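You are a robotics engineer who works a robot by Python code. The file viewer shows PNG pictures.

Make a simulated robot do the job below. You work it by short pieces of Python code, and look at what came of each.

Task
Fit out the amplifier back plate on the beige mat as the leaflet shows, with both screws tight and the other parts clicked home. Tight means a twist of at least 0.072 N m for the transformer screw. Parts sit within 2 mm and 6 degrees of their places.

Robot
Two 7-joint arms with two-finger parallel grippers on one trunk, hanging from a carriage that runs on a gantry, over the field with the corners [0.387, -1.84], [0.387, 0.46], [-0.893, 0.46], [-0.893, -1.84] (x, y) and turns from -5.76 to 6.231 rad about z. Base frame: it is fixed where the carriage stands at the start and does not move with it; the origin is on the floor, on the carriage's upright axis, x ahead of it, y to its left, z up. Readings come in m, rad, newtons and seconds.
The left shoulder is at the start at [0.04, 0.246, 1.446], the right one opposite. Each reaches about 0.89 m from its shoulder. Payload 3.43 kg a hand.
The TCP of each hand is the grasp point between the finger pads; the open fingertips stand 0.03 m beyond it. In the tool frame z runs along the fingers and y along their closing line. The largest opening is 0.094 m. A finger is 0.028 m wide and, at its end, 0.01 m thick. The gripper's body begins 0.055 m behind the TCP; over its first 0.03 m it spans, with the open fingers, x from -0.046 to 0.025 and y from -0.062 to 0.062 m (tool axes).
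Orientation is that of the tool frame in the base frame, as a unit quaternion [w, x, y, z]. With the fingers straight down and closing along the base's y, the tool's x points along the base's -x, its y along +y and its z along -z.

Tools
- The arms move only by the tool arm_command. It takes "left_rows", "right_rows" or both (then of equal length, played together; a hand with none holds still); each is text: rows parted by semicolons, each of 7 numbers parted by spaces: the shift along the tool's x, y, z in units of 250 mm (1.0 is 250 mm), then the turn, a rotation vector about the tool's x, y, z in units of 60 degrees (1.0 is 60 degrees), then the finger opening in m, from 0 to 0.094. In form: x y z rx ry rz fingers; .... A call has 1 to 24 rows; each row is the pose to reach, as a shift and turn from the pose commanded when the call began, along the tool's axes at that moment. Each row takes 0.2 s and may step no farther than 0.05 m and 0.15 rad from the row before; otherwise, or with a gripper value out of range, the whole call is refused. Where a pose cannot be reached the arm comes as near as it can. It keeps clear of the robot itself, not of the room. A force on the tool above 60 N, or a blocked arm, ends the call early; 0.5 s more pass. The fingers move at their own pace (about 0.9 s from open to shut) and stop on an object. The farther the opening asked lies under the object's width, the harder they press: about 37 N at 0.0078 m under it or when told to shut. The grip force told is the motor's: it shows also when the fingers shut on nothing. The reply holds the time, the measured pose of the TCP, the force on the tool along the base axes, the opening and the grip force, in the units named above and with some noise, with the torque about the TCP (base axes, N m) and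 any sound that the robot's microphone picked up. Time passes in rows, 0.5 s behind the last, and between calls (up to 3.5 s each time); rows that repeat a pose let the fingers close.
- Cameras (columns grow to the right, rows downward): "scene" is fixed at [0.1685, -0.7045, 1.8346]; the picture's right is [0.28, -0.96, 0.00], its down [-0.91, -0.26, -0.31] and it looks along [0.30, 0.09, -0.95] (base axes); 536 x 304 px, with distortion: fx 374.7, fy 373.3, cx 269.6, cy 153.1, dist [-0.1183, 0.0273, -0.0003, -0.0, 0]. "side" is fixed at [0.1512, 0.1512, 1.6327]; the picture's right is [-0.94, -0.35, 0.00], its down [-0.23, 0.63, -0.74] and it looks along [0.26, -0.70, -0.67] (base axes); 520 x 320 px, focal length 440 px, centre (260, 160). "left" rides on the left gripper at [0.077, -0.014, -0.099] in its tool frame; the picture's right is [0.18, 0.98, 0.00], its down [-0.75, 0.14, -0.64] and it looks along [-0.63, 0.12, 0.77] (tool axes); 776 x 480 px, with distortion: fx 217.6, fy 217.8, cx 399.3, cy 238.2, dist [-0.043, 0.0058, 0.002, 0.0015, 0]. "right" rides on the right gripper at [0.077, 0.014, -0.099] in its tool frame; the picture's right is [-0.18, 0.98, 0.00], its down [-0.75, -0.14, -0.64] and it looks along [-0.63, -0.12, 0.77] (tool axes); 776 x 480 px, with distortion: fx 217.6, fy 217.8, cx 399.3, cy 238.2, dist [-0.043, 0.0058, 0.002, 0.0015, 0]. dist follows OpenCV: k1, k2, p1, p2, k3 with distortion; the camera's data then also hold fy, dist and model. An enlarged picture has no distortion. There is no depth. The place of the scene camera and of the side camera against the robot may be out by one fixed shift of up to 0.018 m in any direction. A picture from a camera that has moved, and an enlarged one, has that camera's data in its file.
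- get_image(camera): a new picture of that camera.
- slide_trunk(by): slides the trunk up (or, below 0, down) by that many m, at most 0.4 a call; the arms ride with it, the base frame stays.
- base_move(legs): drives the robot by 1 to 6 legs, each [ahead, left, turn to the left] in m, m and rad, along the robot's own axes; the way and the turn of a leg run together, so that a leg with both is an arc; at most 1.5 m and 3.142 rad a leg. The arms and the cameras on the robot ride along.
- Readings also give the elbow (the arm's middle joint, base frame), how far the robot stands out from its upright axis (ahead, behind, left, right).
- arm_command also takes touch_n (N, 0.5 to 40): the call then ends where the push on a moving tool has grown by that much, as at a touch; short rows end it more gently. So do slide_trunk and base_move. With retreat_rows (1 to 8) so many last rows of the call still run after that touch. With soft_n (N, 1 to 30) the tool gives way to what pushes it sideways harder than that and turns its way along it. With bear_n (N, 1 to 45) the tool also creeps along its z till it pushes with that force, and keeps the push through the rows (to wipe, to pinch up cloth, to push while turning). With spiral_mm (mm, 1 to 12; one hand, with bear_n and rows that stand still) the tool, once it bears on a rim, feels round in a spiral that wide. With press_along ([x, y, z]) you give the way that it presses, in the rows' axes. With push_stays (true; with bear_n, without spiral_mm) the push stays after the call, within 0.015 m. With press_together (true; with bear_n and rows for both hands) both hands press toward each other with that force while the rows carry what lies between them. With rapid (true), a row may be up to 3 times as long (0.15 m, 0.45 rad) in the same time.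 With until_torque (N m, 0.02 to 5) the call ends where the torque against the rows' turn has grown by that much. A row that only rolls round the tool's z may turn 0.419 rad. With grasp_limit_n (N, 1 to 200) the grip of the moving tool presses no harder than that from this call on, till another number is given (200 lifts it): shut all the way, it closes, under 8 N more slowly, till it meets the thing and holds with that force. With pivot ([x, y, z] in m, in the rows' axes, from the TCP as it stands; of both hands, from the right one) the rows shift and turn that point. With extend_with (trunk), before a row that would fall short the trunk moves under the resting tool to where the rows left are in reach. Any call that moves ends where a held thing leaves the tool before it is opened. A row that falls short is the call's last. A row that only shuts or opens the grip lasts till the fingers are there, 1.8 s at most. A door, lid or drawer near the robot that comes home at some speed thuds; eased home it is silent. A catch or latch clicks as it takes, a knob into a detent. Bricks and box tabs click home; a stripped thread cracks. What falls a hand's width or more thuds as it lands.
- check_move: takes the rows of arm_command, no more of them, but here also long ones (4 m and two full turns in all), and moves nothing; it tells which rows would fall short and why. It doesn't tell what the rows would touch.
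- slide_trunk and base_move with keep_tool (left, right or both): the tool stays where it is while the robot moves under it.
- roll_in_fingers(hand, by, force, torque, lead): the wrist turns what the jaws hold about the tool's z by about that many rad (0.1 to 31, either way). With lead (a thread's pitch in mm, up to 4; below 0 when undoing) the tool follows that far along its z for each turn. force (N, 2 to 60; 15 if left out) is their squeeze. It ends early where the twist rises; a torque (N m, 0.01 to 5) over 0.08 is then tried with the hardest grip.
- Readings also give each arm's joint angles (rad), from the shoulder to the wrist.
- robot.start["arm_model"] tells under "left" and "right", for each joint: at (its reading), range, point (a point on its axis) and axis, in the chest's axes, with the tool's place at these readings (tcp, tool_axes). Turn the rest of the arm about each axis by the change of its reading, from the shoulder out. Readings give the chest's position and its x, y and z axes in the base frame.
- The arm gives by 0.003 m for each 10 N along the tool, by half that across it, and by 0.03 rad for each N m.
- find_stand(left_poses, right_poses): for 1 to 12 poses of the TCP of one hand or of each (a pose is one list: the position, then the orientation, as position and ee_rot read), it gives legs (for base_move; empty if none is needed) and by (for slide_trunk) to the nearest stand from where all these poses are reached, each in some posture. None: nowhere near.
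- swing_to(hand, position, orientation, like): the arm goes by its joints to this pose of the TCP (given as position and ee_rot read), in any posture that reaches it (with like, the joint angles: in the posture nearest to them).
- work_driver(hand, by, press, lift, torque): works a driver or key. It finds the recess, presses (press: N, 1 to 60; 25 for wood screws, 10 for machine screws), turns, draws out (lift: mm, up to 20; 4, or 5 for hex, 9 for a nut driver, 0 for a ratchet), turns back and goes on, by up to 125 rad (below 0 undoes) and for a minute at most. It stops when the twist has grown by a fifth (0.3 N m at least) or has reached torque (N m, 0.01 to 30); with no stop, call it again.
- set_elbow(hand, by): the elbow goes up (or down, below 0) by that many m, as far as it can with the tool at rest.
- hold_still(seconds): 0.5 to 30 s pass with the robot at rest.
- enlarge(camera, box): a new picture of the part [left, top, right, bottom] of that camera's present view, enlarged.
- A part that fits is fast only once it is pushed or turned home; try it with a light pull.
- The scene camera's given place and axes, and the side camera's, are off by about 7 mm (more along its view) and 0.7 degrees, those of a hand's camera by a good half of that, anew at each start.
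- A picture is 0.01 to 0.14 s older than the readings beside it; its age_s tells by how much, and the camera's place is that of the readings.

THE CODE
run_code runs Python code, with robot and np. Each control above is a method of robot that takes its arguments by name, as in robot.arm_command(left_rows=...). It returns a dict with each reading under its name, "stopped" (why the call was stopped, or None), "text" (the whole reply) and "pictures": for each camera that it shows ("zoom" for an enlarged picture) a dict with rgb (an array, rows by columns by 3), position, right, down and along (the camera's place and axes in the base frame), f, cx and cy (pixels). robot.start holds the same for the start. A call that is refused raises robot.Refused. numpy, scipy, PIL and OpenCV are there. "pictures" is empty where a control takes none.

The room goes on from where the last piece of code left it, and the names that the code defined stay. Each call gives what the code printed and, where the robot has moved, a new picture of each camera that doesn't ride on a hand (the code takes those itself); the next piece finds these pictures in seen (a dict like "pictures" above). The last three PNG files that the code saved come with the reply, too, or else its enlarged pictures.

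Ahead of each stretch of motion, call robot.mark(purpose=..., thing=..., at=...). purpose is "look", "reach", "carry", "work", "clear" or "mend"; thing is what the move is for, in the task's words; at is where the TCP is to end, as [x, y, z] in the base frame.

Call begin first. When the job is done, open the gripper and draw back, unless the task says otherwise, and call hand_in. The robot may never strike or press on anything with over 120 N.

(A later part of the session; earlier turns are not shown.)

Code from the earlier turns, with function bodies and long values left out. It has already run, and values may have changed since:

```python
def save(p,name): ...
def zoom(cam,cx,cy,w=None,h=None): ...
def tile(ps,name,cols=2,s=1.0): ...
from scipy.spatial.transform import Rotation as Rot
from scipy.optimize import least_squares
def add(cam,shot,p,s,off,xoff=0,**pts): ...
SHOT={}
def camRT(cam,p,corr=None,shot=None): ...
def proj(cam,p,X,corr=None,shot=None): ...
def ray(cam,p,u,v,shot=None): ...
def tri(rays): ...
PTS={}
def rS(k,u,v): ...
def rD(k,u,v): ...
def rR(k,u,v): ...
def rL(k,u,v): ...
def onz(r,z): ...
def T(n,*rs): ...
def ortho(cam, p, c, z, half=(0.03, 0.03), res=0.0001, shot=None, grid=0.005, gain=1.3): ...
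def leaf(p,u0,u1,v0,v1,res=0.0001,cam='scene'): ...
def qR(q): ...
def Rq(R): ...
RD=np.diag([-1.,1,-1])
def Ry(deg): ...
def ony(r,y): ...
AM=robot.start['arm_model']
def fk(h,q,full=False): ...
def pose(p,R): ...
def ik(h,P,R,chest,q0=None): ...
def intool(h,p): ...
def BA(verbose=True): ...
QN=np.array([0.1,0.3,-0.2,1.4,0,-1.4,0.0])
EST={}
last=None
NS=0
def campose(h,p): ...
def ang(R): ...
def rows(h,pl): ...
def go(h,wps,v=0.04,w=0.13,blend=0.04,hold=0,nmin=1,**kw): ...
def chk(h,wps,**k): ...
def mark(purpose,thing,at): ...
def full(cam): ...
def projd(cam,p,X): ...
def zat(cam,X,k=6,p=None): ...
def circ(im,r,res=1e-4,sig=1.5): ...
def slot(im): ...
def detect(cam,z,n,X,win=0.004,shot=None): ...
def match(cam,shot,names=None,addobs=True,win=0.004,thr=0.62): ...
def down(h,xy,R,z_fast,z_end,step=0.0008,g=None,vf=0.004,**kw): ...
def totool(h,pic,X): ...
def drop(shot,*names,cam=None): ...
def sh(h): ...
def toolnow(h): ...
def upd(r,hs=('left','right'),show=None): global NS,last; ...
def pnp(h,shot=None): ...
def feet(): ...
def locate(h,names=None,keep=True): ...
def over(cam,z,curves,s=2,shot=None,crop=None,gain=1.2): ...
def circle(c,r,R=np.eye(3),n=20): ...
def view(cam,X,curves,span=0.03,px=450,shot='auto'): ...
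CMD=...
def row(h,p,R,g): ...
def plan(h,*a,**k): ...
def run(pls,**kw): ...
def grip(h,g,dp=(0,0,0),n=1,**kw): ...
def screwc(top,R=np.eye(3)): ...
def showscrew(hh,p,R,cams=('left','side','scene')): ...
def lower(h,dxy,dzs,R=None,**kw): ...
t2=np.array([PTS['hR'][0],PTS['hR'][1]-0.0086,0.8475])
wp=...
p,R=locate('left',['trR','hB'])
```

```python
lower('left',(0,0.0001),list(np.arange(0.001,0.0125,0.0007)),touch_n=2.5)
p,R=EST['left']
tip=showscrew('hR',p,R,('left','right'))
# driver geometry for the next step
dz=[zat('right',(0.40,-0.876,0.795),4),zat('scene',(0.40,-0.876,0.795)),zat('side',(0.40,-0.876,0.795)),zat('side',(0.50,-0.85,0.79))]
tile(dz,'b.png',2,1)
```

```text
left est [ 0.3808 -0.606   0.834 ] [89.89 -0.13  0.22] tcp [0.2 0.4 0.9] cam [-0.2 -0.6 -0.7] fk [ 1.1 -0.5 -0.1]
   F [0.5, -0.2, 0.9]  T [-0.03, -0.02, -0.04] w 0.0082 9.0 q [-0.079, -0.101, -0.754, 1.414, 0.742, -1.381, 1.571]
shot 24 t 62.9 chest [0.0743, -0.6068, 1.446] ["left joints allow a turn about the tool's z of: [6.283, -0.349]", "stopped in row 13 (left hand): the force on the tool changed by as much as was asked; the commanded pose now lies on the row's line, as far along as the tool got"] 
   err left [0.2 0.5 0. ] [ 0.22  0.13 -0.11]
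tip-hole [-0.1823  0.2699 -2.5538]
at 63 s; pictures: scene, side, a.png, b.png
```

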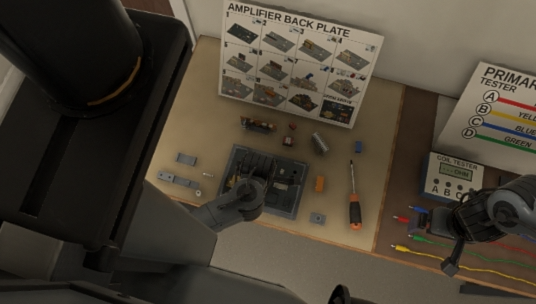

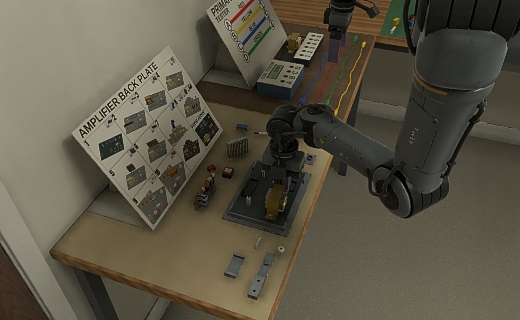

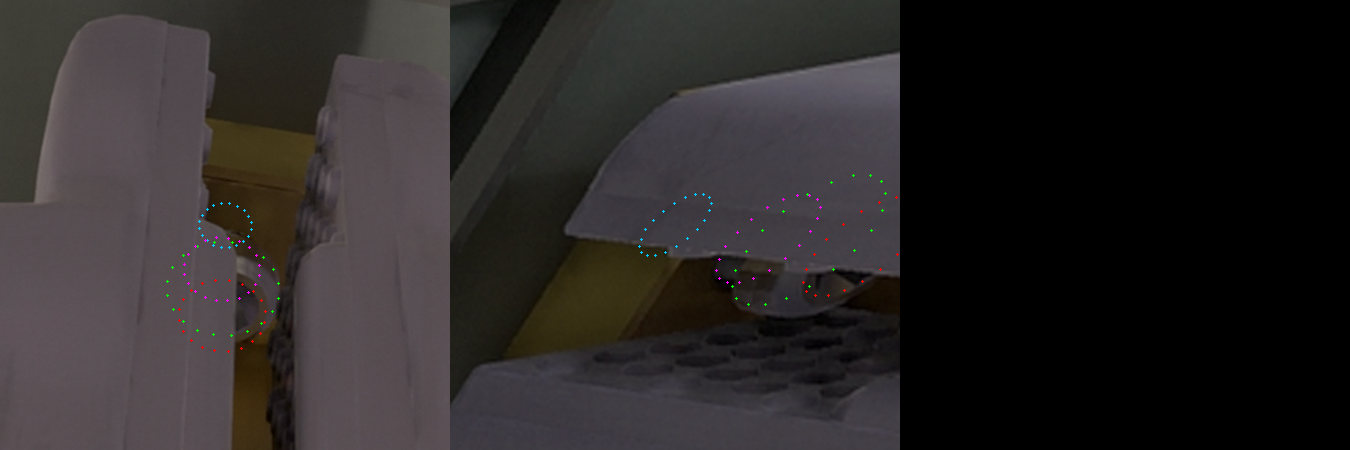

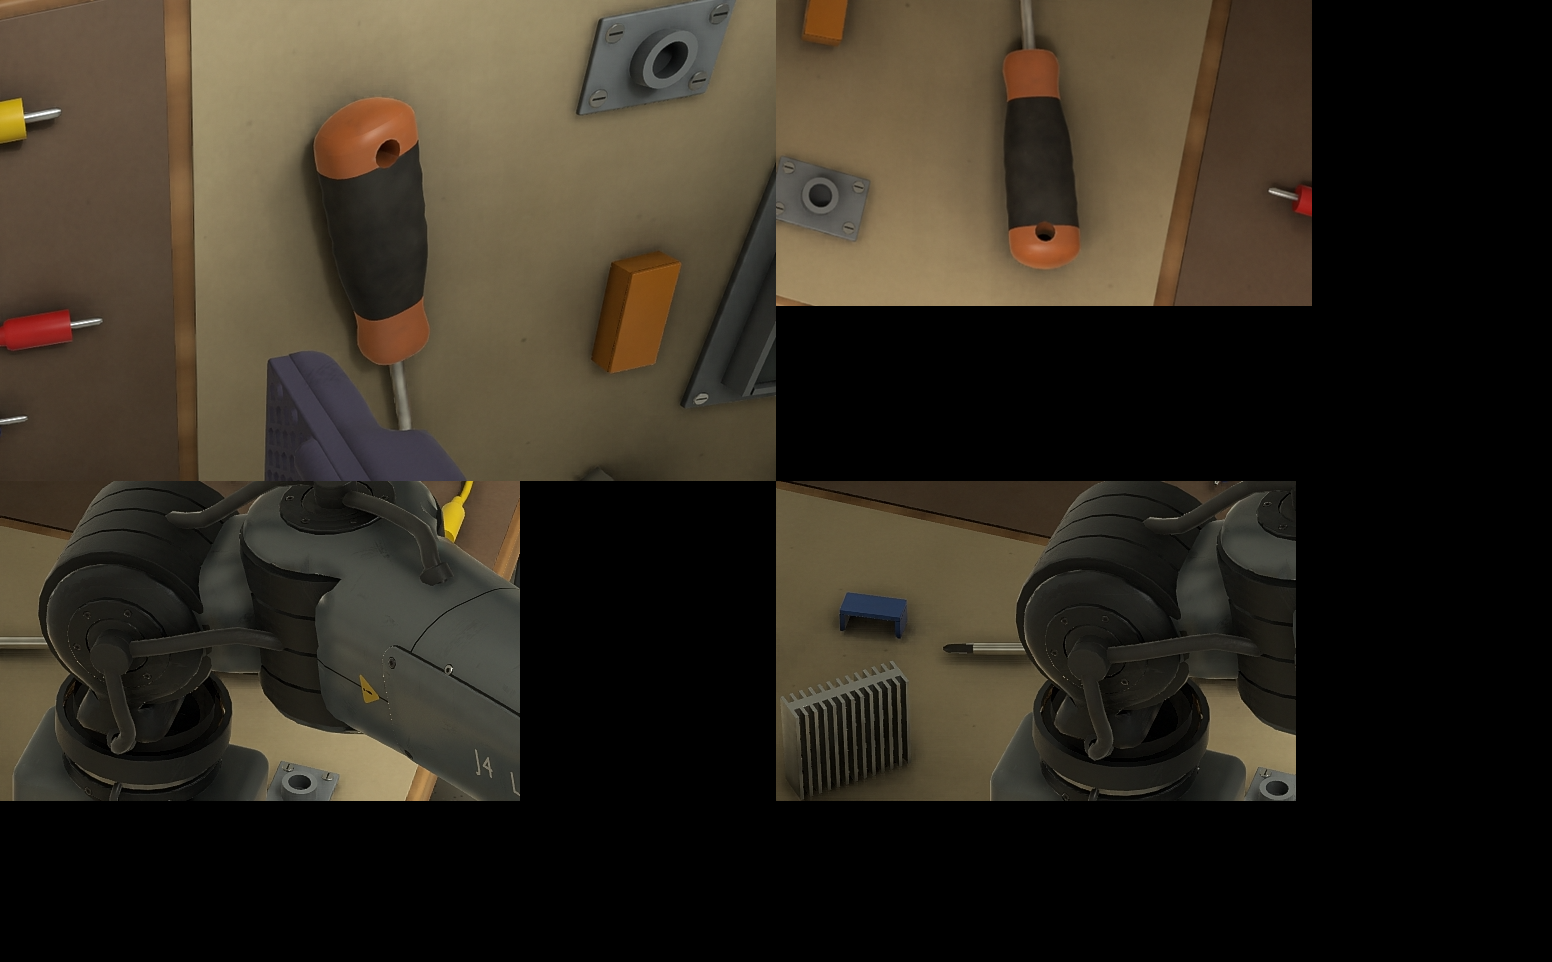

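```python
tipD=T('tip',rS('hs',725,1056),rD('g',469,205),rR('d',852,1434))
def plane(r1,r2): n=np.cross(r1[1],r2[1]); return n/np.linalg.norm(n),r1[0]
def line(pls):
    N=np.array([p[0] for p in pls]); d=np.linalg.svd(N)[2][-1]; A=np.vstack([N,d]); b=[n@t for n,t in pls]
    return d,lambda X: np.linalg.lstsq(A,np.array(b+[d@X]),rcond=None)[0]
d,on=line([plane(rS('drv',727,50),rS('drv',753,385)),plane(rD('g',531,204),rD('g',862,205)),plane(rR('d',809,1407),rR('d',520,1240))])
d=d*np.sign(d[0]); tipD=on(tipD); print(d,np.degrees(np.arctan2(d[1],d[0])),np.degrees(np.arcsin(d[2])),tipD)
LD=0.205
def frame(d):
    a=np.cross(d,[0.3,0.2,1.]);a/=np.linalg.norm(a); return np.stack([a,np.cross(d,a),d],1)
def drvc(tip,d):
    F=frame(d);e=tip-d*LD
    return [np.array([tip-d*s for s in np.arange(0,0.105,0.005)]),circle(e+d*0.014,.0165,F,30),circle(e+d*0.05,.0162,F,30),circle(e+d*0.08,.0122,F,30),circle(e,.005,F,10)]
print('end',tipD-d*LD)
tile([over('right',dz[0],drvc(tipD,d),1.4,SHOT[('right',23)]),over('scene',dz[1],drvc(tipD,d),2)],'a.png',1)
dD=d.copy()
def Rx(a): return Rot.from_euler('x',a,degrees=True).as_matrix()
for cz in(1.446,1.52):
  ch=np.array([.074,-.607,cz])
  for th in(30,45,60):
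    Rg=Rx(th)@Ry(-90); dd=-Rg[:,0]; Rl=Rx(th-90)@Ry(0); G=np.array([0.40,-0.68,1.0])
    q,e,m=ik('right',G-0.014*Rg[:,2],Rg,ch,QN); q2,e2,m2=ik('left',G-0.054*dd,Rl,ch,QN);q3,e3,m3=ik('left',G-0.12*dd,Rl,ch,QN)
    print(cz,th,np.round(dd-Rl[:,2],3),np.round(q,2),round(e,2),round(m,2),np.round(q2,2),round(e2,2),round(m2,2),round(m3,2))
  for P in[(0.381,-0.52,1.015),(0.381,-0.56,1.06),(0.381,-0.598,1.015)]:
    q,e,m=ik('left',np.array(P),Ry(0),ch,QN);print(P,np.round(q,2),round(e,2),round(m,2))
```

```text
tip [ 0.5452 -0.8334  0.7852] 0.42
[ 0.9618  0.2617 -0.0808] 15.218946863025577 -4.634152092052587 [ 0.5453 -0.8336  0.7849]
end [ 0.3481 -0.8872  0.8015]
1.446 30 [ 0. -0.  0.] [-0.22 -0.18 -0.29  2.07  0.95 -1.91  0.9 ] 0.0 0.09 [ 0.19  0.54 -0.73  1.89 -0.95 -0.17  2.  ] 0.0 0.51 0.0
1.446 45 [ 0.  0. -0.] [-0.21 -0.4  -0.02  2.01  1.   -2.01  0.56] 0.97 0.0 [-0.19 -0.4  -0.38  1.95  1.28 -1.89 -0.95] 0.0 0.0 0.0
1.446 60 [ 0. -0.  0.] [-0.21 -0.4  -0.06  1.96  1.3  -2.01  0.32] 7.53 0.0 [-0.15 -0.22 -0.62  2.    0.89 -1.8  -0.29] 0.0 0.19 0.02
(0.381, -0.52, 1.015) [-0.09  0.22 -0.69  2.13  0.33 -1.94  0.4 ] 0.0 0.07
(0.381, -0.56, 1.06) [-0.1   0.07 -0.64  2.16 -0.   -2.01  0.64] 1.31 0.0
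(0.381, -0.598, 1.015) [ 0.03  0.12 -0.86  2.    0.29 -1.94  0.59] 0.0 0.07
1.52 30 [ 0. -0.  0.] [-0.22 -0.38 -0.1   1.85  1.06 -1.72  0.53] 0.0 0.02 [ 0.09  0.41 -0.65  1.65 -0.98 -0.15  1.72] 0.0 0.49 0.0
1.52 45 [ 0.  0. -0.] [-0.11 -0.4   0.09  1.72  1.33 -1.97  0.11] 0.0 0.0 [ 0.21  0.41 -0.77  1.77 -1.03 -0.46  1.95] 0.0 0.44 0.0
1.52 60 [ 0. -0.  0.] [-0.01 -0.4   0.19  1.53  1.43 -2.01 -0.07] 6.52 0.0 [-0.13 -0.4  -0.47  1.73  1.47 -1.63 -1.05] 0.17 0.0 0.19
(0.381, -0.52, 1.015) [-0.14  0.2  -0.69  1.95  0.43 -1.73  0.28] 0.0 0.28
(0.381, -0.56, 1.06) [-0.05  0.18 -0.78  2.    0.33 -1.86  0.48] 0.0 0.15
(0.381, -0.598, 1.015) [-0.02  0.11 -0.85  1.82  0.35 -1.73  0.5 ] 0.0 0.27
at 63 s; pictures: a.png
```

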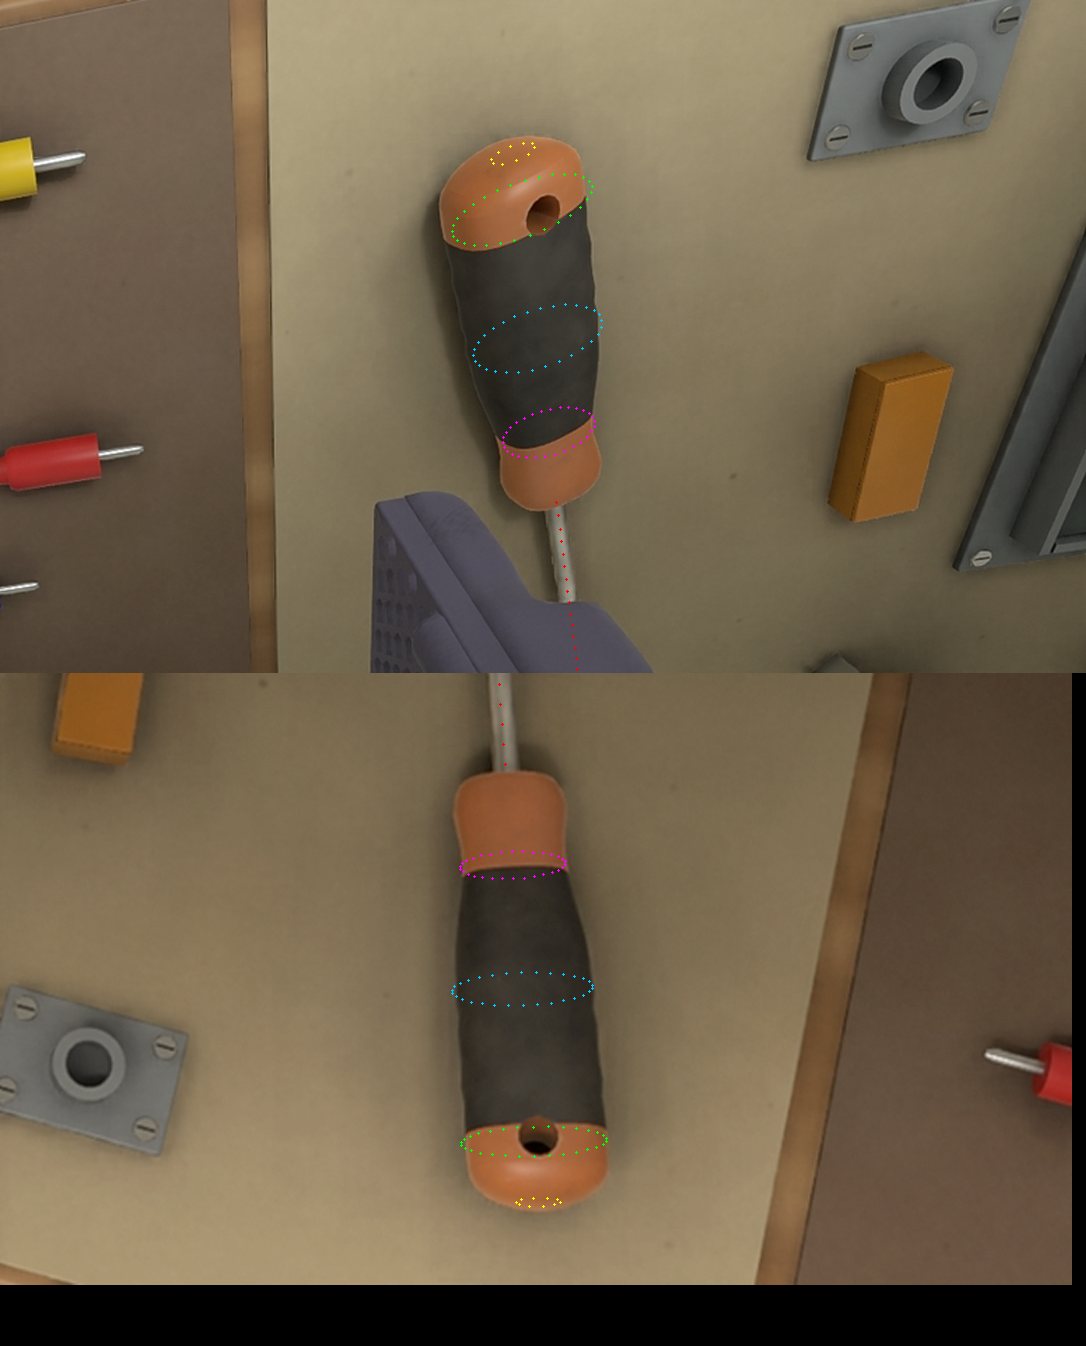

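```python
def Rz(a): return Rot.from_euler('z',a,degrees=True).as_matrix()
def RY(a): return Rot.from_euler('y',a,degrees=True).as_matrix()
def hand(az,th): 
    Rg=Rz(az)@RY(th)@RD; dd=-Rg[:,0]; yl=Rg[:,2]*-1; Rl=np.stack([np.cross(yl,dd),yl,dd],1)
    if Rl[1,0]>0: Rl=Rl@np.diag([-1,-1,1.])
    return Rg,dd,Rl
ch=np.array([.074,-.607,1.446])
for G in[(0.47,-0.72,0.95),(0.45,-0.76,0.93)]:
  G=np.array(G)
  for az in(-40,-55,-70):
    for th in(15,30,40):
        Rg,dd,Rl=hand(az,th)
        q,e,m=ik('right',G-0.016*Rg[:,2],Rg,ch,np.array([0,.3,-.4,1.6,-.7,-1.2,1.5])); q2,e2,m2=ik('left',G-0.054*dd,Rl,ch,np.array([0,.2,-.7,1.6,0,-.8,1.3]));q3,e3,m3=ik('left',G-0.11*dd,Rl,ch,q2)
        print(G,az,th,np.round(q,2),round(e,1),round(m,2),np.round(q2,2),round(e2,1),round(m2,2),round(m3,2))
```

```text
[ 0.47 -0.72  0.95] -40 15 [ 0.07 -0.05 -0.31  1.69  0.52 -1.96  0.51] 0.0 0.05 [-0.1   0.31 -1.04  1.68  0.34 -0.09  1.7 ] 0.0 0.71 0.68
[ 0.47 -0.72  0.95] -40 30 [ 0.12 -0.31  0.12  1.54  0.   -2.01  0.68] 1.9 0.0 [-0.05  0.3  -1.05  1.82  0.3  -0.52  1.7 ] 0.0 0.69 0.5
[ 0.47 -0.72  0.95] -40 40 [ 0.86  0.01  0.52  0.03 -1.47 -1.67  1.96] 5.5 0.0 [-0.    0.26 -1.03  1.87  0.25 -0.8   1.71] 0.0 0.65 0.45
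[ 0.47 -0.72  0.95] -55 15 [ 0.04 -0.07 -0.3   1.73  0.6  -1.92  0.68] 0.0 0.09 [-0.07  0.36 -0.86  1.68 -0.1  -0.03  1.73] 0.0 0.77 0.68
[ 0.47 -0.72  0.95] -55 30 [ 0.09 -0.37  0.21  1.63  0.   -2.01  0.84] 0.2 0.0 [-0.04  0.34 -0.83  1.82 -0.2  -0.46  1.78] 0.0 0.7 0.51
[ 0.47 -0.72  0.95] -55 40 [ 0.16 -0.4   0.33  1.5   0.09 -2.01  0.7 ] 2.6 0.0 [-0.01  0.27 -0.79  1.86 -0.31 -0.73  1.83] 0.0 0.66 0.46
[ 0.47 -0.72  0.95] -70 15 [ 0.   -0.08 -0.28  1.76  0.67 -1.87  0.86] 0.0 0.14 [ 0.05  0.37 -0.75  1.58 -0.5   0.06  1.74] 0.0 0.77 0.79
[ 0.47 -0.72  0.95] -70 30 [ 0.43 -0.4   0.86  1.13 -1.47 -1.9   2.12] 6.9 0.0 [ 0.08  0.35 -0.73  1.72 -0.6  -0.34  1.85] 0.0 0.75 0.62
[ 0.47 -0.72  0.95] -70 40 [ 0.45  0.49 -0.6   1.29 -1.47 -0.19  3.  ] 3.3 0.0 [ 0.14  0.3  -0.73  1.76 -0.72 -0.59  1.96] 0.0 0.7 0.57
[ 0.45 -0.76  0.93] -40 15 [-0.01 -0.03 -0.23  1.73  0.53 -1.93  0.42] 0.0 0.08 [-0.08  0.22 -1.14  1.55  0.43 -0.05  1.7 ] 0.0 0.62 0.74
[ 0.45 -0.76  0.93] -40 30 [ 0.07 -0.27  0.18  1.58  0.   -2.01  0.59] 1.6 0.0 [-0.02  0.22 -1.17  1.7   0.42 -0.48  1.68] 0.0 0.62 0.61
[ 0.45 -0.76  0.93] -40 40 [ 0.17 -0.3   0.31  1.39  0.   -2.01  0.54] 4.3 0.0 [ 0.03  0.19 -1.16  1.75  0.39 -0.76  1.69] 0.0 0.59 0.56
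[ 0.45 -0.76  0.93] -55 15 [-0.04 -0.05 -0.21  1.76  0.62 -1.89  0.57] 0.0 0.12 [-0.04  0.3  -0.99  1.58  0.01 -0.01  1.71] 0.0 0.7 0.76
[ 0.45 -0.76  0.93] -55 30 [ 0.05 -0.33  0.27  1.66  0.04 -2.01  0.72] 0.0 0.0 [-0.01  0.29 -0.97  1.73 -0.05 -0.44  1.74] 0.0 0.69 0.59
[ 0.45 -0.76  0.93] -55 40 [ 0.14 -0.39  0.44  1.52  0.   -2.01  0.66] 2.6 0.0 [ 0.03  0.23 -0.95  1.77 -0.13 -0.71  1.78] 0.0 0.64 0.53
[ 0.45 -0.76  0.93] -70 15 [-0.07 -0.07 -0.19  1.79  0.7  -1.84  0.72] 0.0 0.17 [ 0.06  0.31 -0.86  1.51 -0.39  0.07  1.71] 0.0 0.71 0.82
[ 0.45 -0.76  0.93] -70 30 [ 0.45 -0.4   1.07  1.17 -1.47 -2.01  1.94] 6.3 0.0 [ 0.08  0.29 -0.84  1.66 -0.48 -0.35  1.79] 0.0 0.69 0.67
[ 0.45 -0.76  0.93] -70 40 [ 0.47 -0.4   1.14  1.17 -1.1  -2.01  1.56] 6.1 0.0 [ 0.12  0.24 -0.83  1.7  -0.58 -0.61  1.87] 0.0 0.64 0.62
at 63 s; pictures: none, as the robot has not moved
```

```python
dD=Rz(15.2)@RY(3.8)@np.array([1.,0,0]); tipD=np.array([0.5453,-0.8336,0.7850])
SG=0.062; G0=tipD-dD*(LD-SG); Rp=Rz(15.2)@RY(3.8)@RD; ZG=0.018; Pp=G0-ZG*Rp[:,2]; print(G0,Pp)
G=np.array([0.46,-0.76,0.93]); Rg,dd,Rl=hand(-70,12); Pg=G-ZG*Rg[:,2]
chk('right',[(Pp+[0,0,0.07],Rp,0.055),(Pp,None,None)])
print(robot.check_move(right_rows=rows('right',[(Pp+[0,0,0.07],Rp,0.055),(Pp,Rp,0.055),(Pp+[0,0,0.1],Rp,0.0),(Pg,Rg,0.0)]))['text'])
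qh,e,m=ik('right',Pp+[0,0,0.08],Rp,ch,np.array([-.2,.1,-.1,1.7,0.3,-1.5,0]));print(qh,e,m)
def ikq5(h,P,R,chest,q0,j=4):
    rg=np.array(AM[h]['range'])
    def f(q):
        p,r=fk(h,q); return np.concatenate([(p+chest-P)*100,Rot.from_matrix(r@R.T).as_rotvec()*30,[0.3*(q[j]-q0[j])]])
    return least_squares(f,q0,bounds=(rg[:,0],rg[:,1])).x
q0=np.array(last['right_joint angles'])
for q5 in(-0.4,0.0):
    qh=ikq5('right',Pp+[0,0,0.08],Rp,ch,np.array([-.2,.1,-.1,1.7,q5,-1.5,0]));print(qh)
    for t in np.linspace(0,1,7):
        p,R,pts=fk('right',q0+(qh-q0)*t,True); print('  ',p+ch,R[:,2],pts[3]+ch)
```

```text
[ 0.4076 -0.871   0.7945] [ 0.4088 -0.8707  0.8124]
8 right hand would fall short: row 3, 4, 5, 6, 7, 8 (row 3: joint 1 at its end (1 is at the shoulder); short by 0.037 m and 0.035 rad; another posture of the arm reaches the last pose; with extend_with the robot looks for a place from which the rows are in reach)
right hand would fall short: row 1, 2, 3, 4 (row 1: joint 1 at its end (1 is at the shoulder); short by 0.149 m and 0.175 rad; another posture of the arm reaches the last pose; with extend_with the robot looks for a place from which the rows are in reach)
[-0.2216  0.0881 -0.1438  1.8069  0.5862 -1.6546 -0.6934] 0.00023447975770501787 0.35254143548349703
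[-0.2359 -0.0385  0.1444  1.8203 -0.4    -1.6481 -0.0148]
   [ 0.3477 -1.0227  1.0274] [ 0.0018  0.0002 -1.    ] [ 0.2112 -1.1757  1.4937]
   [ 0.4028 -1.041   1.0167] [ 0.2843 -0.0268 -0.9584] [ 0.1358 -1.192   1.4236]
   [ 0.434  -1.0646  1.0048] [ 0.438  -0.1431 -0.8875] [ 0.0759 -1.1743  1.3402]
   [ 0.44   -1.0751  0.9806] [ 0.4395 -0.2707 -0.8565] [ 0.0384 -1.1244  1.2551]
   [ 0.4297 -1.0523  0.9436] [ 0.3187 -0.3211 -0.8918] [ 0.0262 -1.0474  1.1809]
   [ 0.4161 -0.9837  0.9068] [ 0.1338 -0.2361 -0.9625] [ 0.0371 -0.951   1.1294]
   [ 0.4088 -0.8707  0.8924] [-0.064  -0.0174 -0.9978] [ 0.0649 -0.8447  1.1095]
[-0.2529  0.0125  0.0275  1.8318 -0.     -1.6429 -0.2896]
   [ 0.3477 -1.0227  1.0274] [ 0.0018  0.0002 -1.    ] [ 0.2112 -1.1757  1.4937]
   [ 0.4089 -1.0354  1.0161] [ 0.3163 -0.0089 -0.9486] [ 0.1373 -1.192   1.4252]
   [ 0.4456 -1.0594  1.0069] [ 0.4943 -0.1365 -0.8585] [ 0.0779 -1.1757  1.3438]
   [ 0.4531 -1.0744  0.9853] [ 0.498  -0.2927 -0.8163] [ 0.0397 -1.1285  1.2604]
   [ 0.4397 -1.0564  0.9482] [ 0.3588 -0.3656 -0.8588] [ 0.0256 -1.0548  1.1866]
   [ 0.4207 -0.9886  0.9088] [ 0.1488 -0.2757 -0.9497] [ 0.034  -0.9618  1.1337]
   [ 0.4088 -0.8707  0.8924] [-0.064  -0.0174 -0.9978] [ 0.0595 -0.8584  1.1102]
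at 63 s; pictures: scene, side
```

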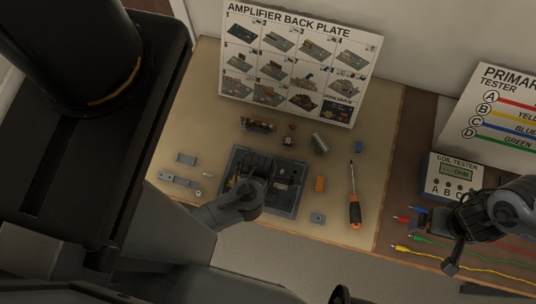

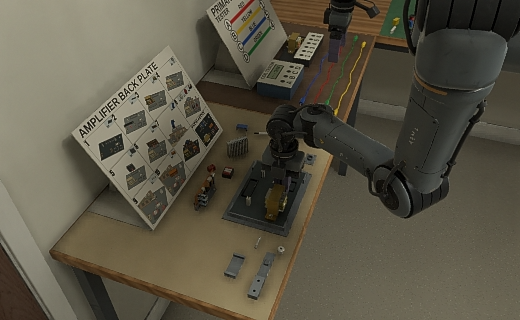

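```python
p,R=CMD['left']
Pl0=G-0.125*dd
mark('clear','second transformer screw',Pl0)
grip('left',0.02,(0,0,0.0004),n=3)
wp=[(p+[0,-0.002,0.012],None,None),(p+[0.003,-0.02,0.06],None,None),(Pl0,Rl,0.05)]
chk('left',wp,blend=0.02)
go('left',wp,blend=0.02,v=0.03)
qh=ikq5('right',Pp+[0,0,0.08],Rp,ch,np.array([-.2,.1,-.1,1.7,0.3,-1.5,0]))
mark('reach','screwdriver',Pp)
upd(robot.swing_to(hand='right',position=[float(a) for a in Pp+[0,0,0.08]],orientation=Rq(Rp),like=[float(a) for a in qh]))
CMD['right']=(Pp+[0,0,0.08],Rp)
RF=['fNR','fFR','hB','gFL','gNR','gNL','ring']
p,R=locate('right',RF)
X=PTS['hR']+[0,0,0.0117];X2=PTS['hL']+[0,0,0.0117]
tile([view('right',G0,drvc(tipD,dD),0.14),view('side',G0,drvc(tipD,dD),0.14),view('left',G0,drvc(tipD,dD),0.14),view('scene',X,screwc(X)),view('right',X,screwc(X)),view('side',X2,screwc(X2))],'a.png',3)
```

```text
left est [ 0.3808 -0.6062  0.834 ] [89.89 -0.14  0.21] tcp [0.2 0.6 0.9] cam [-0.2 -0.5 -0.8] fk [ 1.1 -0.5 -0.1]
   F [-0.1, 0.4, -0.1] [0.13, 0.22, 0.4] T [-0.01, 0.0, 0.0] w 0.0203 0.1 q [-0.079, -0.101, -0.754, 1.414, 0.742, -1.381, 1.571]
shot 25 t 64.0 chest [0.0743, -0.6069, 1.446] ["left joints allow a turn about the tool's z of: [6.283, -0.349]"] 
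   err left [ 0.2  0.4 -0.4] [ 0.21  0.14 -0.11]
17 every row is in reach
left est [ 0.4195 -0.6455  0.9554] [ 20.13  19.29 -52.63] tcp [0.2 0.1 0.1] cam [-0.7 -0.9  0.7] fk [ 1.3 -0.2 -0.4]
   F [-0.1, -0.4, 0.6]  T [-0.01, -0.01, -0.05] w 0.0505 0.0 q [-0.216, 0.04, -0.185, 1.531, -1.014, -0.077, 1.346]
shot 26 t 67.9 chest [0.0742, -0.6069, 1.4456] ["left joints allow a turn about the tool's z of: [5.585, -1.571]"] 
   err left [ 1.3 -0.4 -0.6] [-0.04  0.01  0.13]
left est [ 0.4197 -0.6459  0.9556] [ 20.13  19.28 -52.64] tcp [-0.1  0.4 -0.3] cam [-0.6 -0.3 -0.2] fk [ 1.4 -0.6  0.2]
   F [-0.9, 0.0, -0.7]  T [0.02, 0.0, 0.02] w 0.0505 0.1 q [-0.216, 0.038, -0.185, 1.531, -1.014, -0.077, 1.347]
right est [ 0.4086 -0.8708  0.892 ] [14.98 -3.77 -1.12] tcp [-1.3  0.3 -0.1] cam [ 0.5  0.3 -0.8] fk [ 1.3 -0.3  0.2]
   F [0.1, -0.3, 0.0]  T [0.02, 0.01, -0.03] w 0.094 0.0 q [-0.255, 0.047, -0.038, 1.833, 0.278, -1.646, -0.476]
shot 27 t 72.3 chest [0.0743, -0.6069, 1.4457] [] 
fNR 0.92 [-0.1 -0.3] | fFR 0.18 X | hB 1.64 [-1.4 -0.9] | gFL 0.93 [-0.3  0. ] | gNR 0.89 [-0.1  0.2] | gNL 0.91 [-0.2  0. ] | ring 2.23 [-0.2  0.1] | 
pnp right [-0.9  0.6 -1.3 -1.6 -0.2  0.7] {'fNR': 0.4, 'hB': 0.6, 'gFL': 0.1, 'gNR': 0.4, 'gNL': 0.4, 'ring': 0.1}
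tool [ 0.4091 -0.8714  0.8927] [14.88 -3.69 -1.03] est [ 0.4086 -0.8708  0.892 ]
at 72 s; pictures: scene, side, a.png
```

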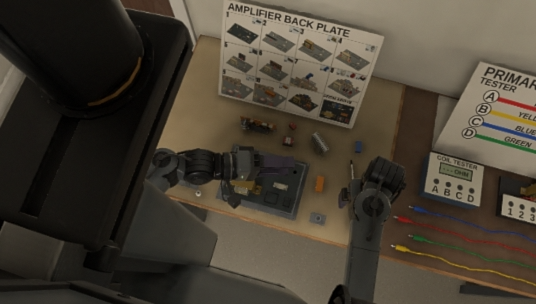

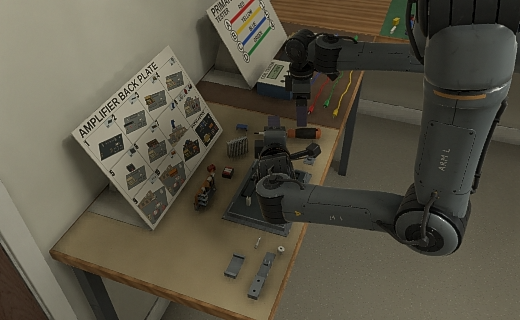

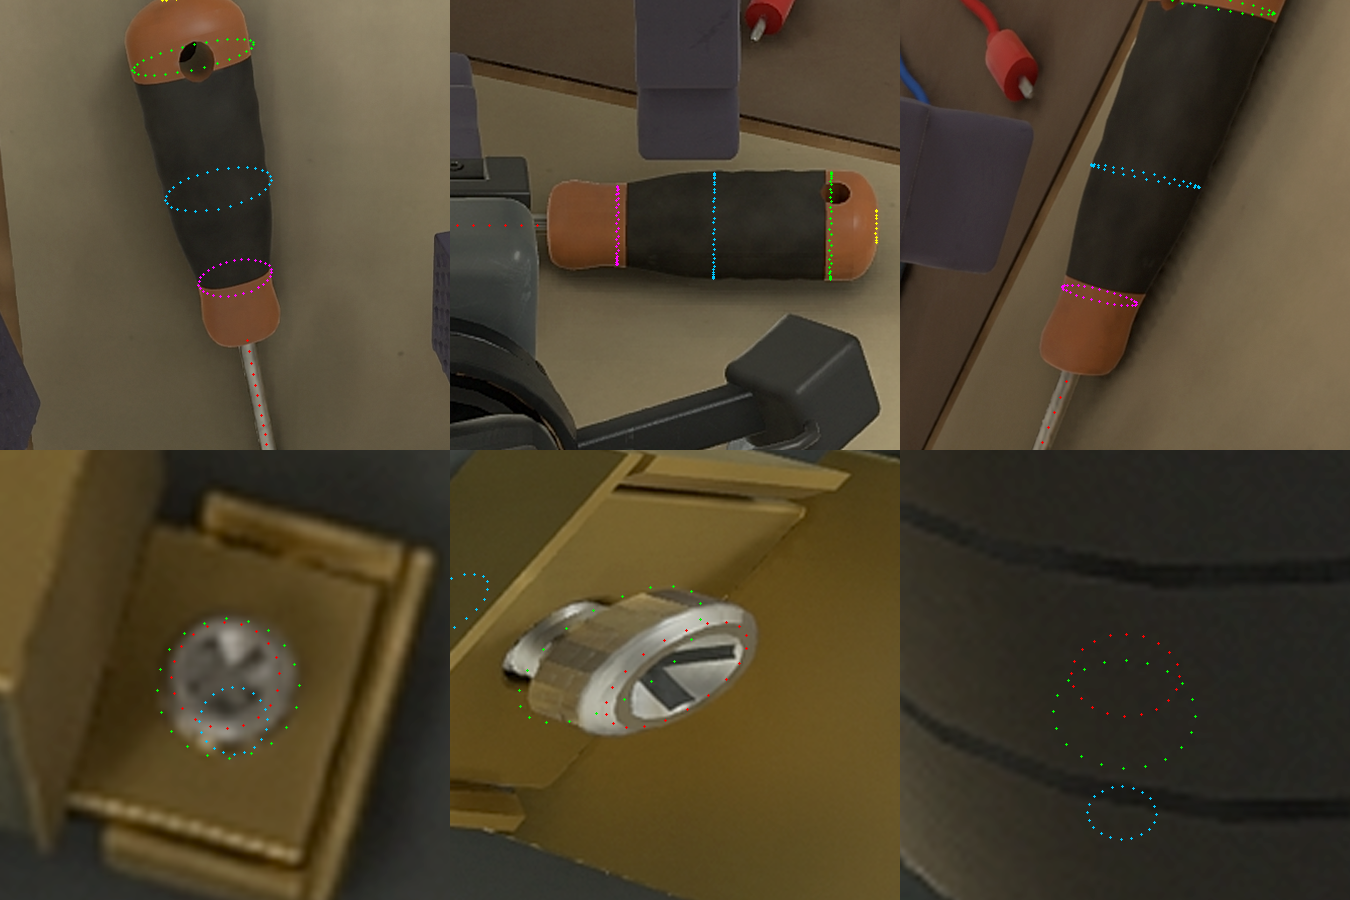

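```python
SG=0.058; ZG=0.020; G0=tipD-dD*(LD-SG); Pp=G0-ZG*Rp[:,2]; Pg=G-ZG*Rg[:,2]
go('right',[(Pp,Rp,0.05)],v=0.025)
grip('right',0.0,n=5,grasp_limit_n=30)
p,R=locate('right',RF)
print('axis pt in tool',R.T@(G0-p),R.T@dD,'tip',R.T@(tipD-p))
tile([view(c,G0+dD*.04,drvc(tipD,dD),0.23,600) for c in('right','left')],'a.png',2)
wp=[(Pp+[0,0,0.075],None,None),(Pg+0.03*dd,Rg,None),(Pg,None,None)]
chk('right',wp)
```

```text
right est [ 0.4034 -0.8723  0.8151] [15.36 -3.68 -1.  ] tcp [ 0.5  1.1 -0.4] cam [-0.  -0.5  0.2] fk [ 0.8 -0.4 -0. ]
   F [0.6, -0.1, 0.1]  T [-0.01, -0.04, -0.02] w 0.0499 0.1 q [-0.229, -0.021, 0.028, 1.595, 0.234, -1.426, -0.515]
shot 28 t 73.9 chest [0.0742, -0.6069, 1.4457] ["right joints allow a turn about the tool's z of: [1.571, -4.712]"] 
   err right [-1.6 -0.6  0.4] [0.01 0.02 0.16]
right est [ 0.4035 -0.8718  0.8151] [15.35 -3.68 -0.96] tcp [ 0.4  0.5 -0.4] cam [-0.  -1.3  0.2] fk [ 0.8  0.2 -0. ]
   F [0.5, -0.5, 0.0] [0.13, 0.03, 0.16] T [-0.01, 0.01, -0.01] w 0.0328 28.9 q [-0.229, -0.023, 0.028, 1.595, 0.234, -1.426, -0.515]
shot 29 t 75.9 chest [0.0743, -0.6069, 1.4457] ["right joints allow a turn about the tool's z of: [1.571, -4.712]"] 
   err right [-1.5 -0.1  0.4] [0.05 0.02 0.15]
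fNR 0.9 [-0.5 -2.1] | fFR 0.41 X | hB 1.7 [-1.7 -2.9] | gFL 0.92 [-0.7 -1.8] | gNR 0.92 [-0.5 -1.6] | gNL 0.91 [-0.6 -1.8] | ring 2.14 [-0.6 -1.6] | 
pnp right [ 0.9  0.6 -0.4 -1.8  0.7  1. ] {'fNR': 0.3, 'hB': 0.3, 'gFL': 0.1, 'gNR': 0.9, 'gNL': 0.5, 'ring': 0.7}
tool [ 0.4039 -0.8721  0.8161] [15.24 -3.54 -0.9 ] est [ 0.4035 -0.8718  0.8151]
axis pt in tool [-0.0012  0.      0.0213] [-1.     -0.0007  0.0025] tip [-0.1482 -0.0001  0.0217]
15 every row is in reach
at 76 s; pictures: scene, side, a.png
```

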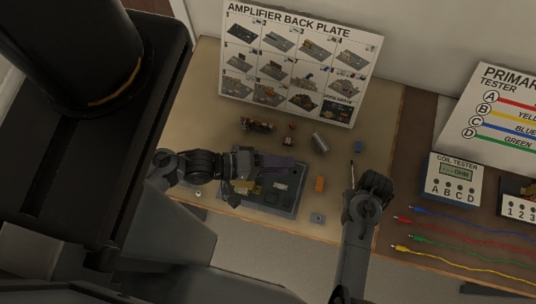

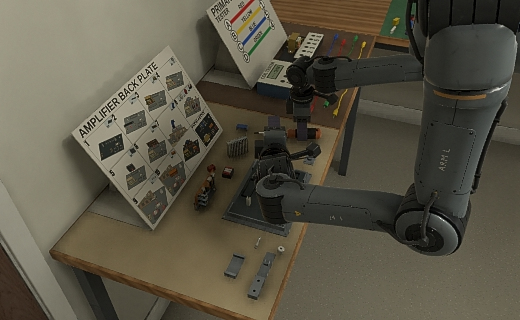

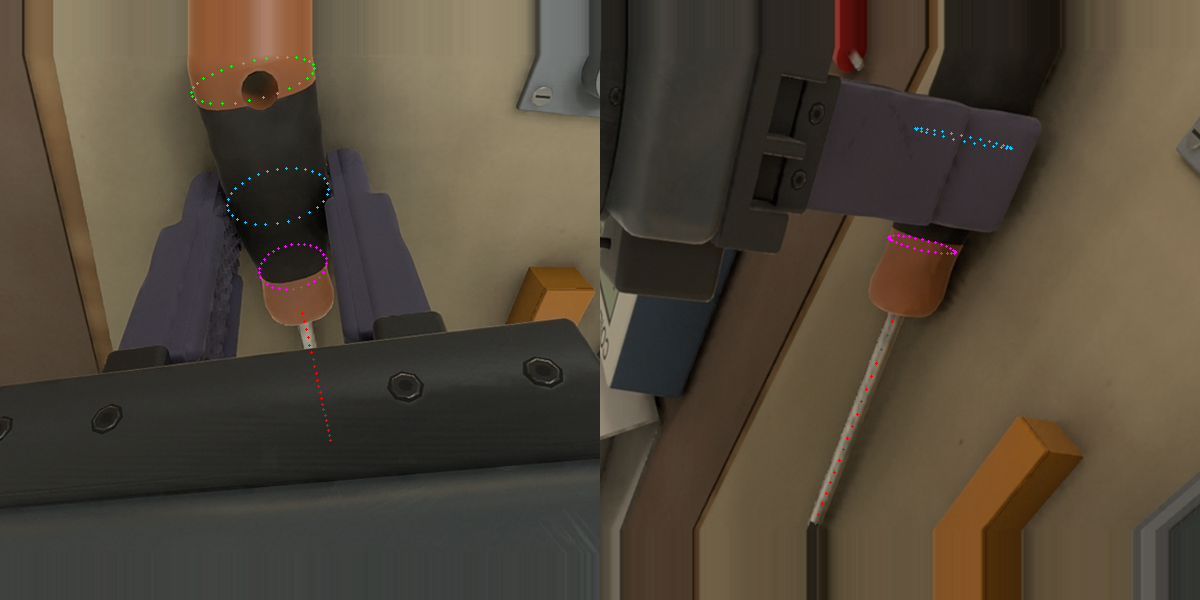

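```python
mark('carry','screwdriver',Pg)
go('right',wp,v=0.03,hold=1)
pr,Rr=EST['right']; tp=pr+Rr@[-0.1482,0,0.0213]; dv=-Rr[:,0]
pl,Rll=EST['left']; print('end in left',Rll.T@(tp-dv*LD-pl),'tip',Rll.T@(tp-pl))
tile([view(c,tp-dv*.11,drvc(tp,dv),0.26,600) for c in('scene','side','left','right')],'a.png',2)
```

```text
right est [ 0.4632 -0.764   0.9471] [-69.84  -4.03  11.19] tcp [-0.7  1.4  1.3] cam [-0.   0.2 -0.9] fk [ 1.3 -0.9 -0.3]
   F [0.4, 0.1, -0.2]  T [0.03, 0.01, 0.0] w 0.0328 29.1 q [-0.016, 0.012, -0.298, 1.761, 0.892, -1.848, 0.66]
shot 30 t 79.7 chest [0.0742, -0.6069, 1.4459] ["right joints allow a turn about the tool's z of: [2.618, -0.698]"] 
   err right [ 1.7 -0.1 -2.4] [ 0.   -0.08  0.14]
end in left [-0.0008  0.0035  0.068 ] tip [-0.0011  0.0037  0.273 ]
at 80 s; pictures: scene, side, a.png
```

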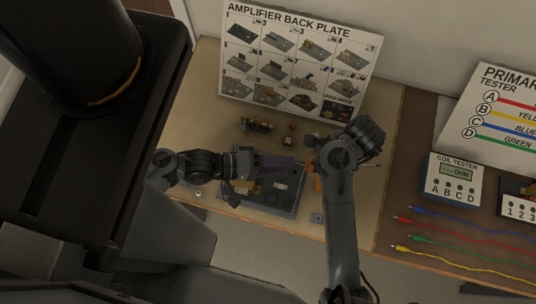

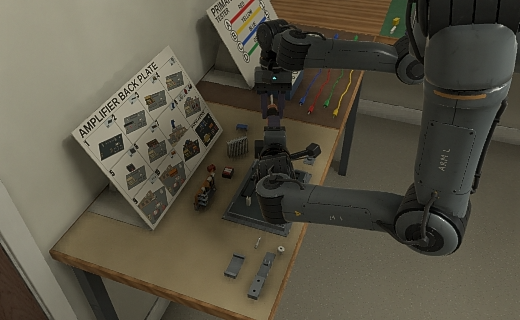

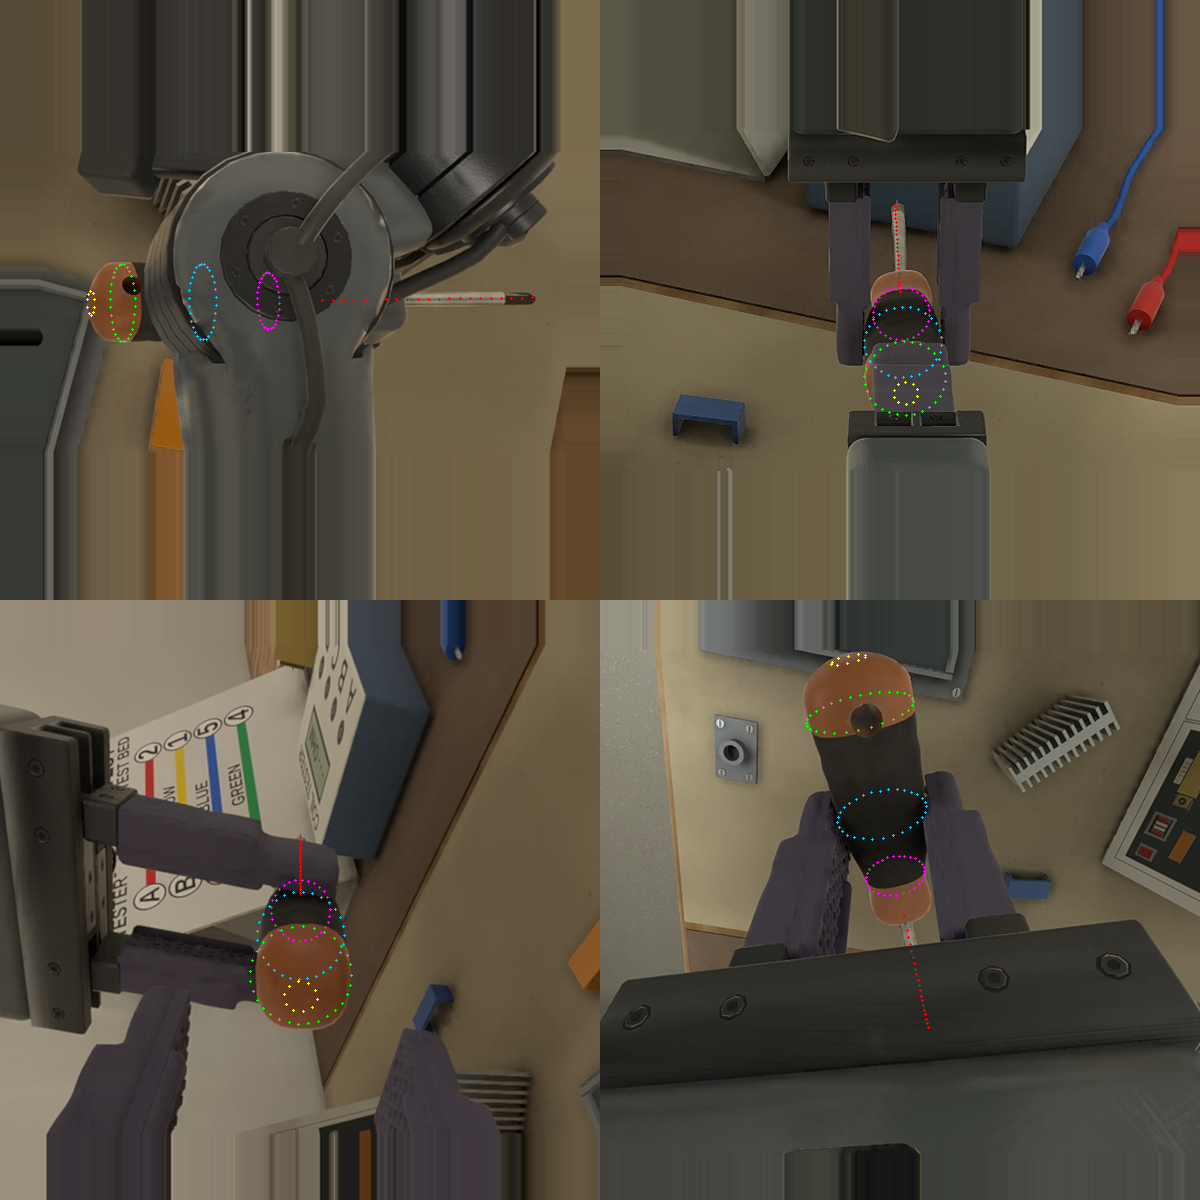

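```python
SL=0.008; Pl=tp-dv*(LD-SL)
t=robot.check_move(left_rows=rows('left',[(Pl-0.03*dv,Rl,0.05),(Pl-0.01*dv,Rl,0.05),(Pl,Rl,0.05)]))['text'];print(t)
assert 'every row' in t
mark('reach','screwdriver',Pl)
go('left',[(Pl-0.04*dv,Rl,None),(Pl-0.008*dv,None,None)],v=0.025)
run({'left':[(Pl-0.004*dv,Rl,0.05),(Pl,Rl,0.05),(Pl,Rl,0.05)]},touch_n=5)
pr,Rr=EST['right']; tp=pr+Rr@[-0.1482,0,0.0213]; dv=-Rr[:,0]
pl,Rll=EST['left']; print('end in left',Rll.T@(tp-dv*LD-pl),'tip',Rll.T@(tp-pl))
zl=zat('left',pl+Rll@[0,0,0.045],3.5); zlt=intool('left',zl)
tile([over('left',zlt,drvc(np.array([0,0,LD-SL]),np.array([0,0,1.])),1.6),view('right',tp-dv*.17,drvc(tp,dv),0.09,600)],'a.png',1)
```

```text
every row is in reach
left est [ 0.4446 -0.7079  0.939 ] [ 20.09  19.23 -52.63] tcp [0.5 0.3 0.5] cam [-1.  -0.2  0.2] fk [ 1.6 -0.8 -0.2]
   F [0.1, 0.4, 0.4]  T [-0.02, 0.0, 0.0] w 0.0505 0.2 q [-0.105, -0.061, -0.269, 1.335, -0.913, -0.091, 1.258]
shot 31 t 80.9 chest [0.0743, -0.6069, 1.4459] ["left joints allow a turn about the tool's z of: [5.76, -0.698]"] 
   err left [ 2.1 -0.2  0.9] [0.01 0.08 0.09]
left est [ 0.4467 -0.7151  0.9356] [ 20.1   19.24 -52.65] tcp [0.8 0.5 0.8] cam [ 0.3 -0.2 -0.9] fk [ 0.9 -0.8  0.1]
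   F [1.0, -0.1, 0.2]  T [-0.02, -0.03, 0.0] w 0.0505 0.1 q [-0.093, -0.072, -0.278, 1.306, -0.901, -0.084, 1.244]
shot 32 t 81.7 chest [0.0743, -0.6069, 1.4459] ["left joints allow a turn about the tool's z of: [5.76, -0.698]"] 
   err left [ 1.5 -0.  -0.8] [-0.08  0.07  0.1 ]
end in left [ 0.0016 -0.0004 -0.0089] tip [ 0.0012 -0.0004  0.1961]
at 82 s; pictures: scene, side, a.png
```

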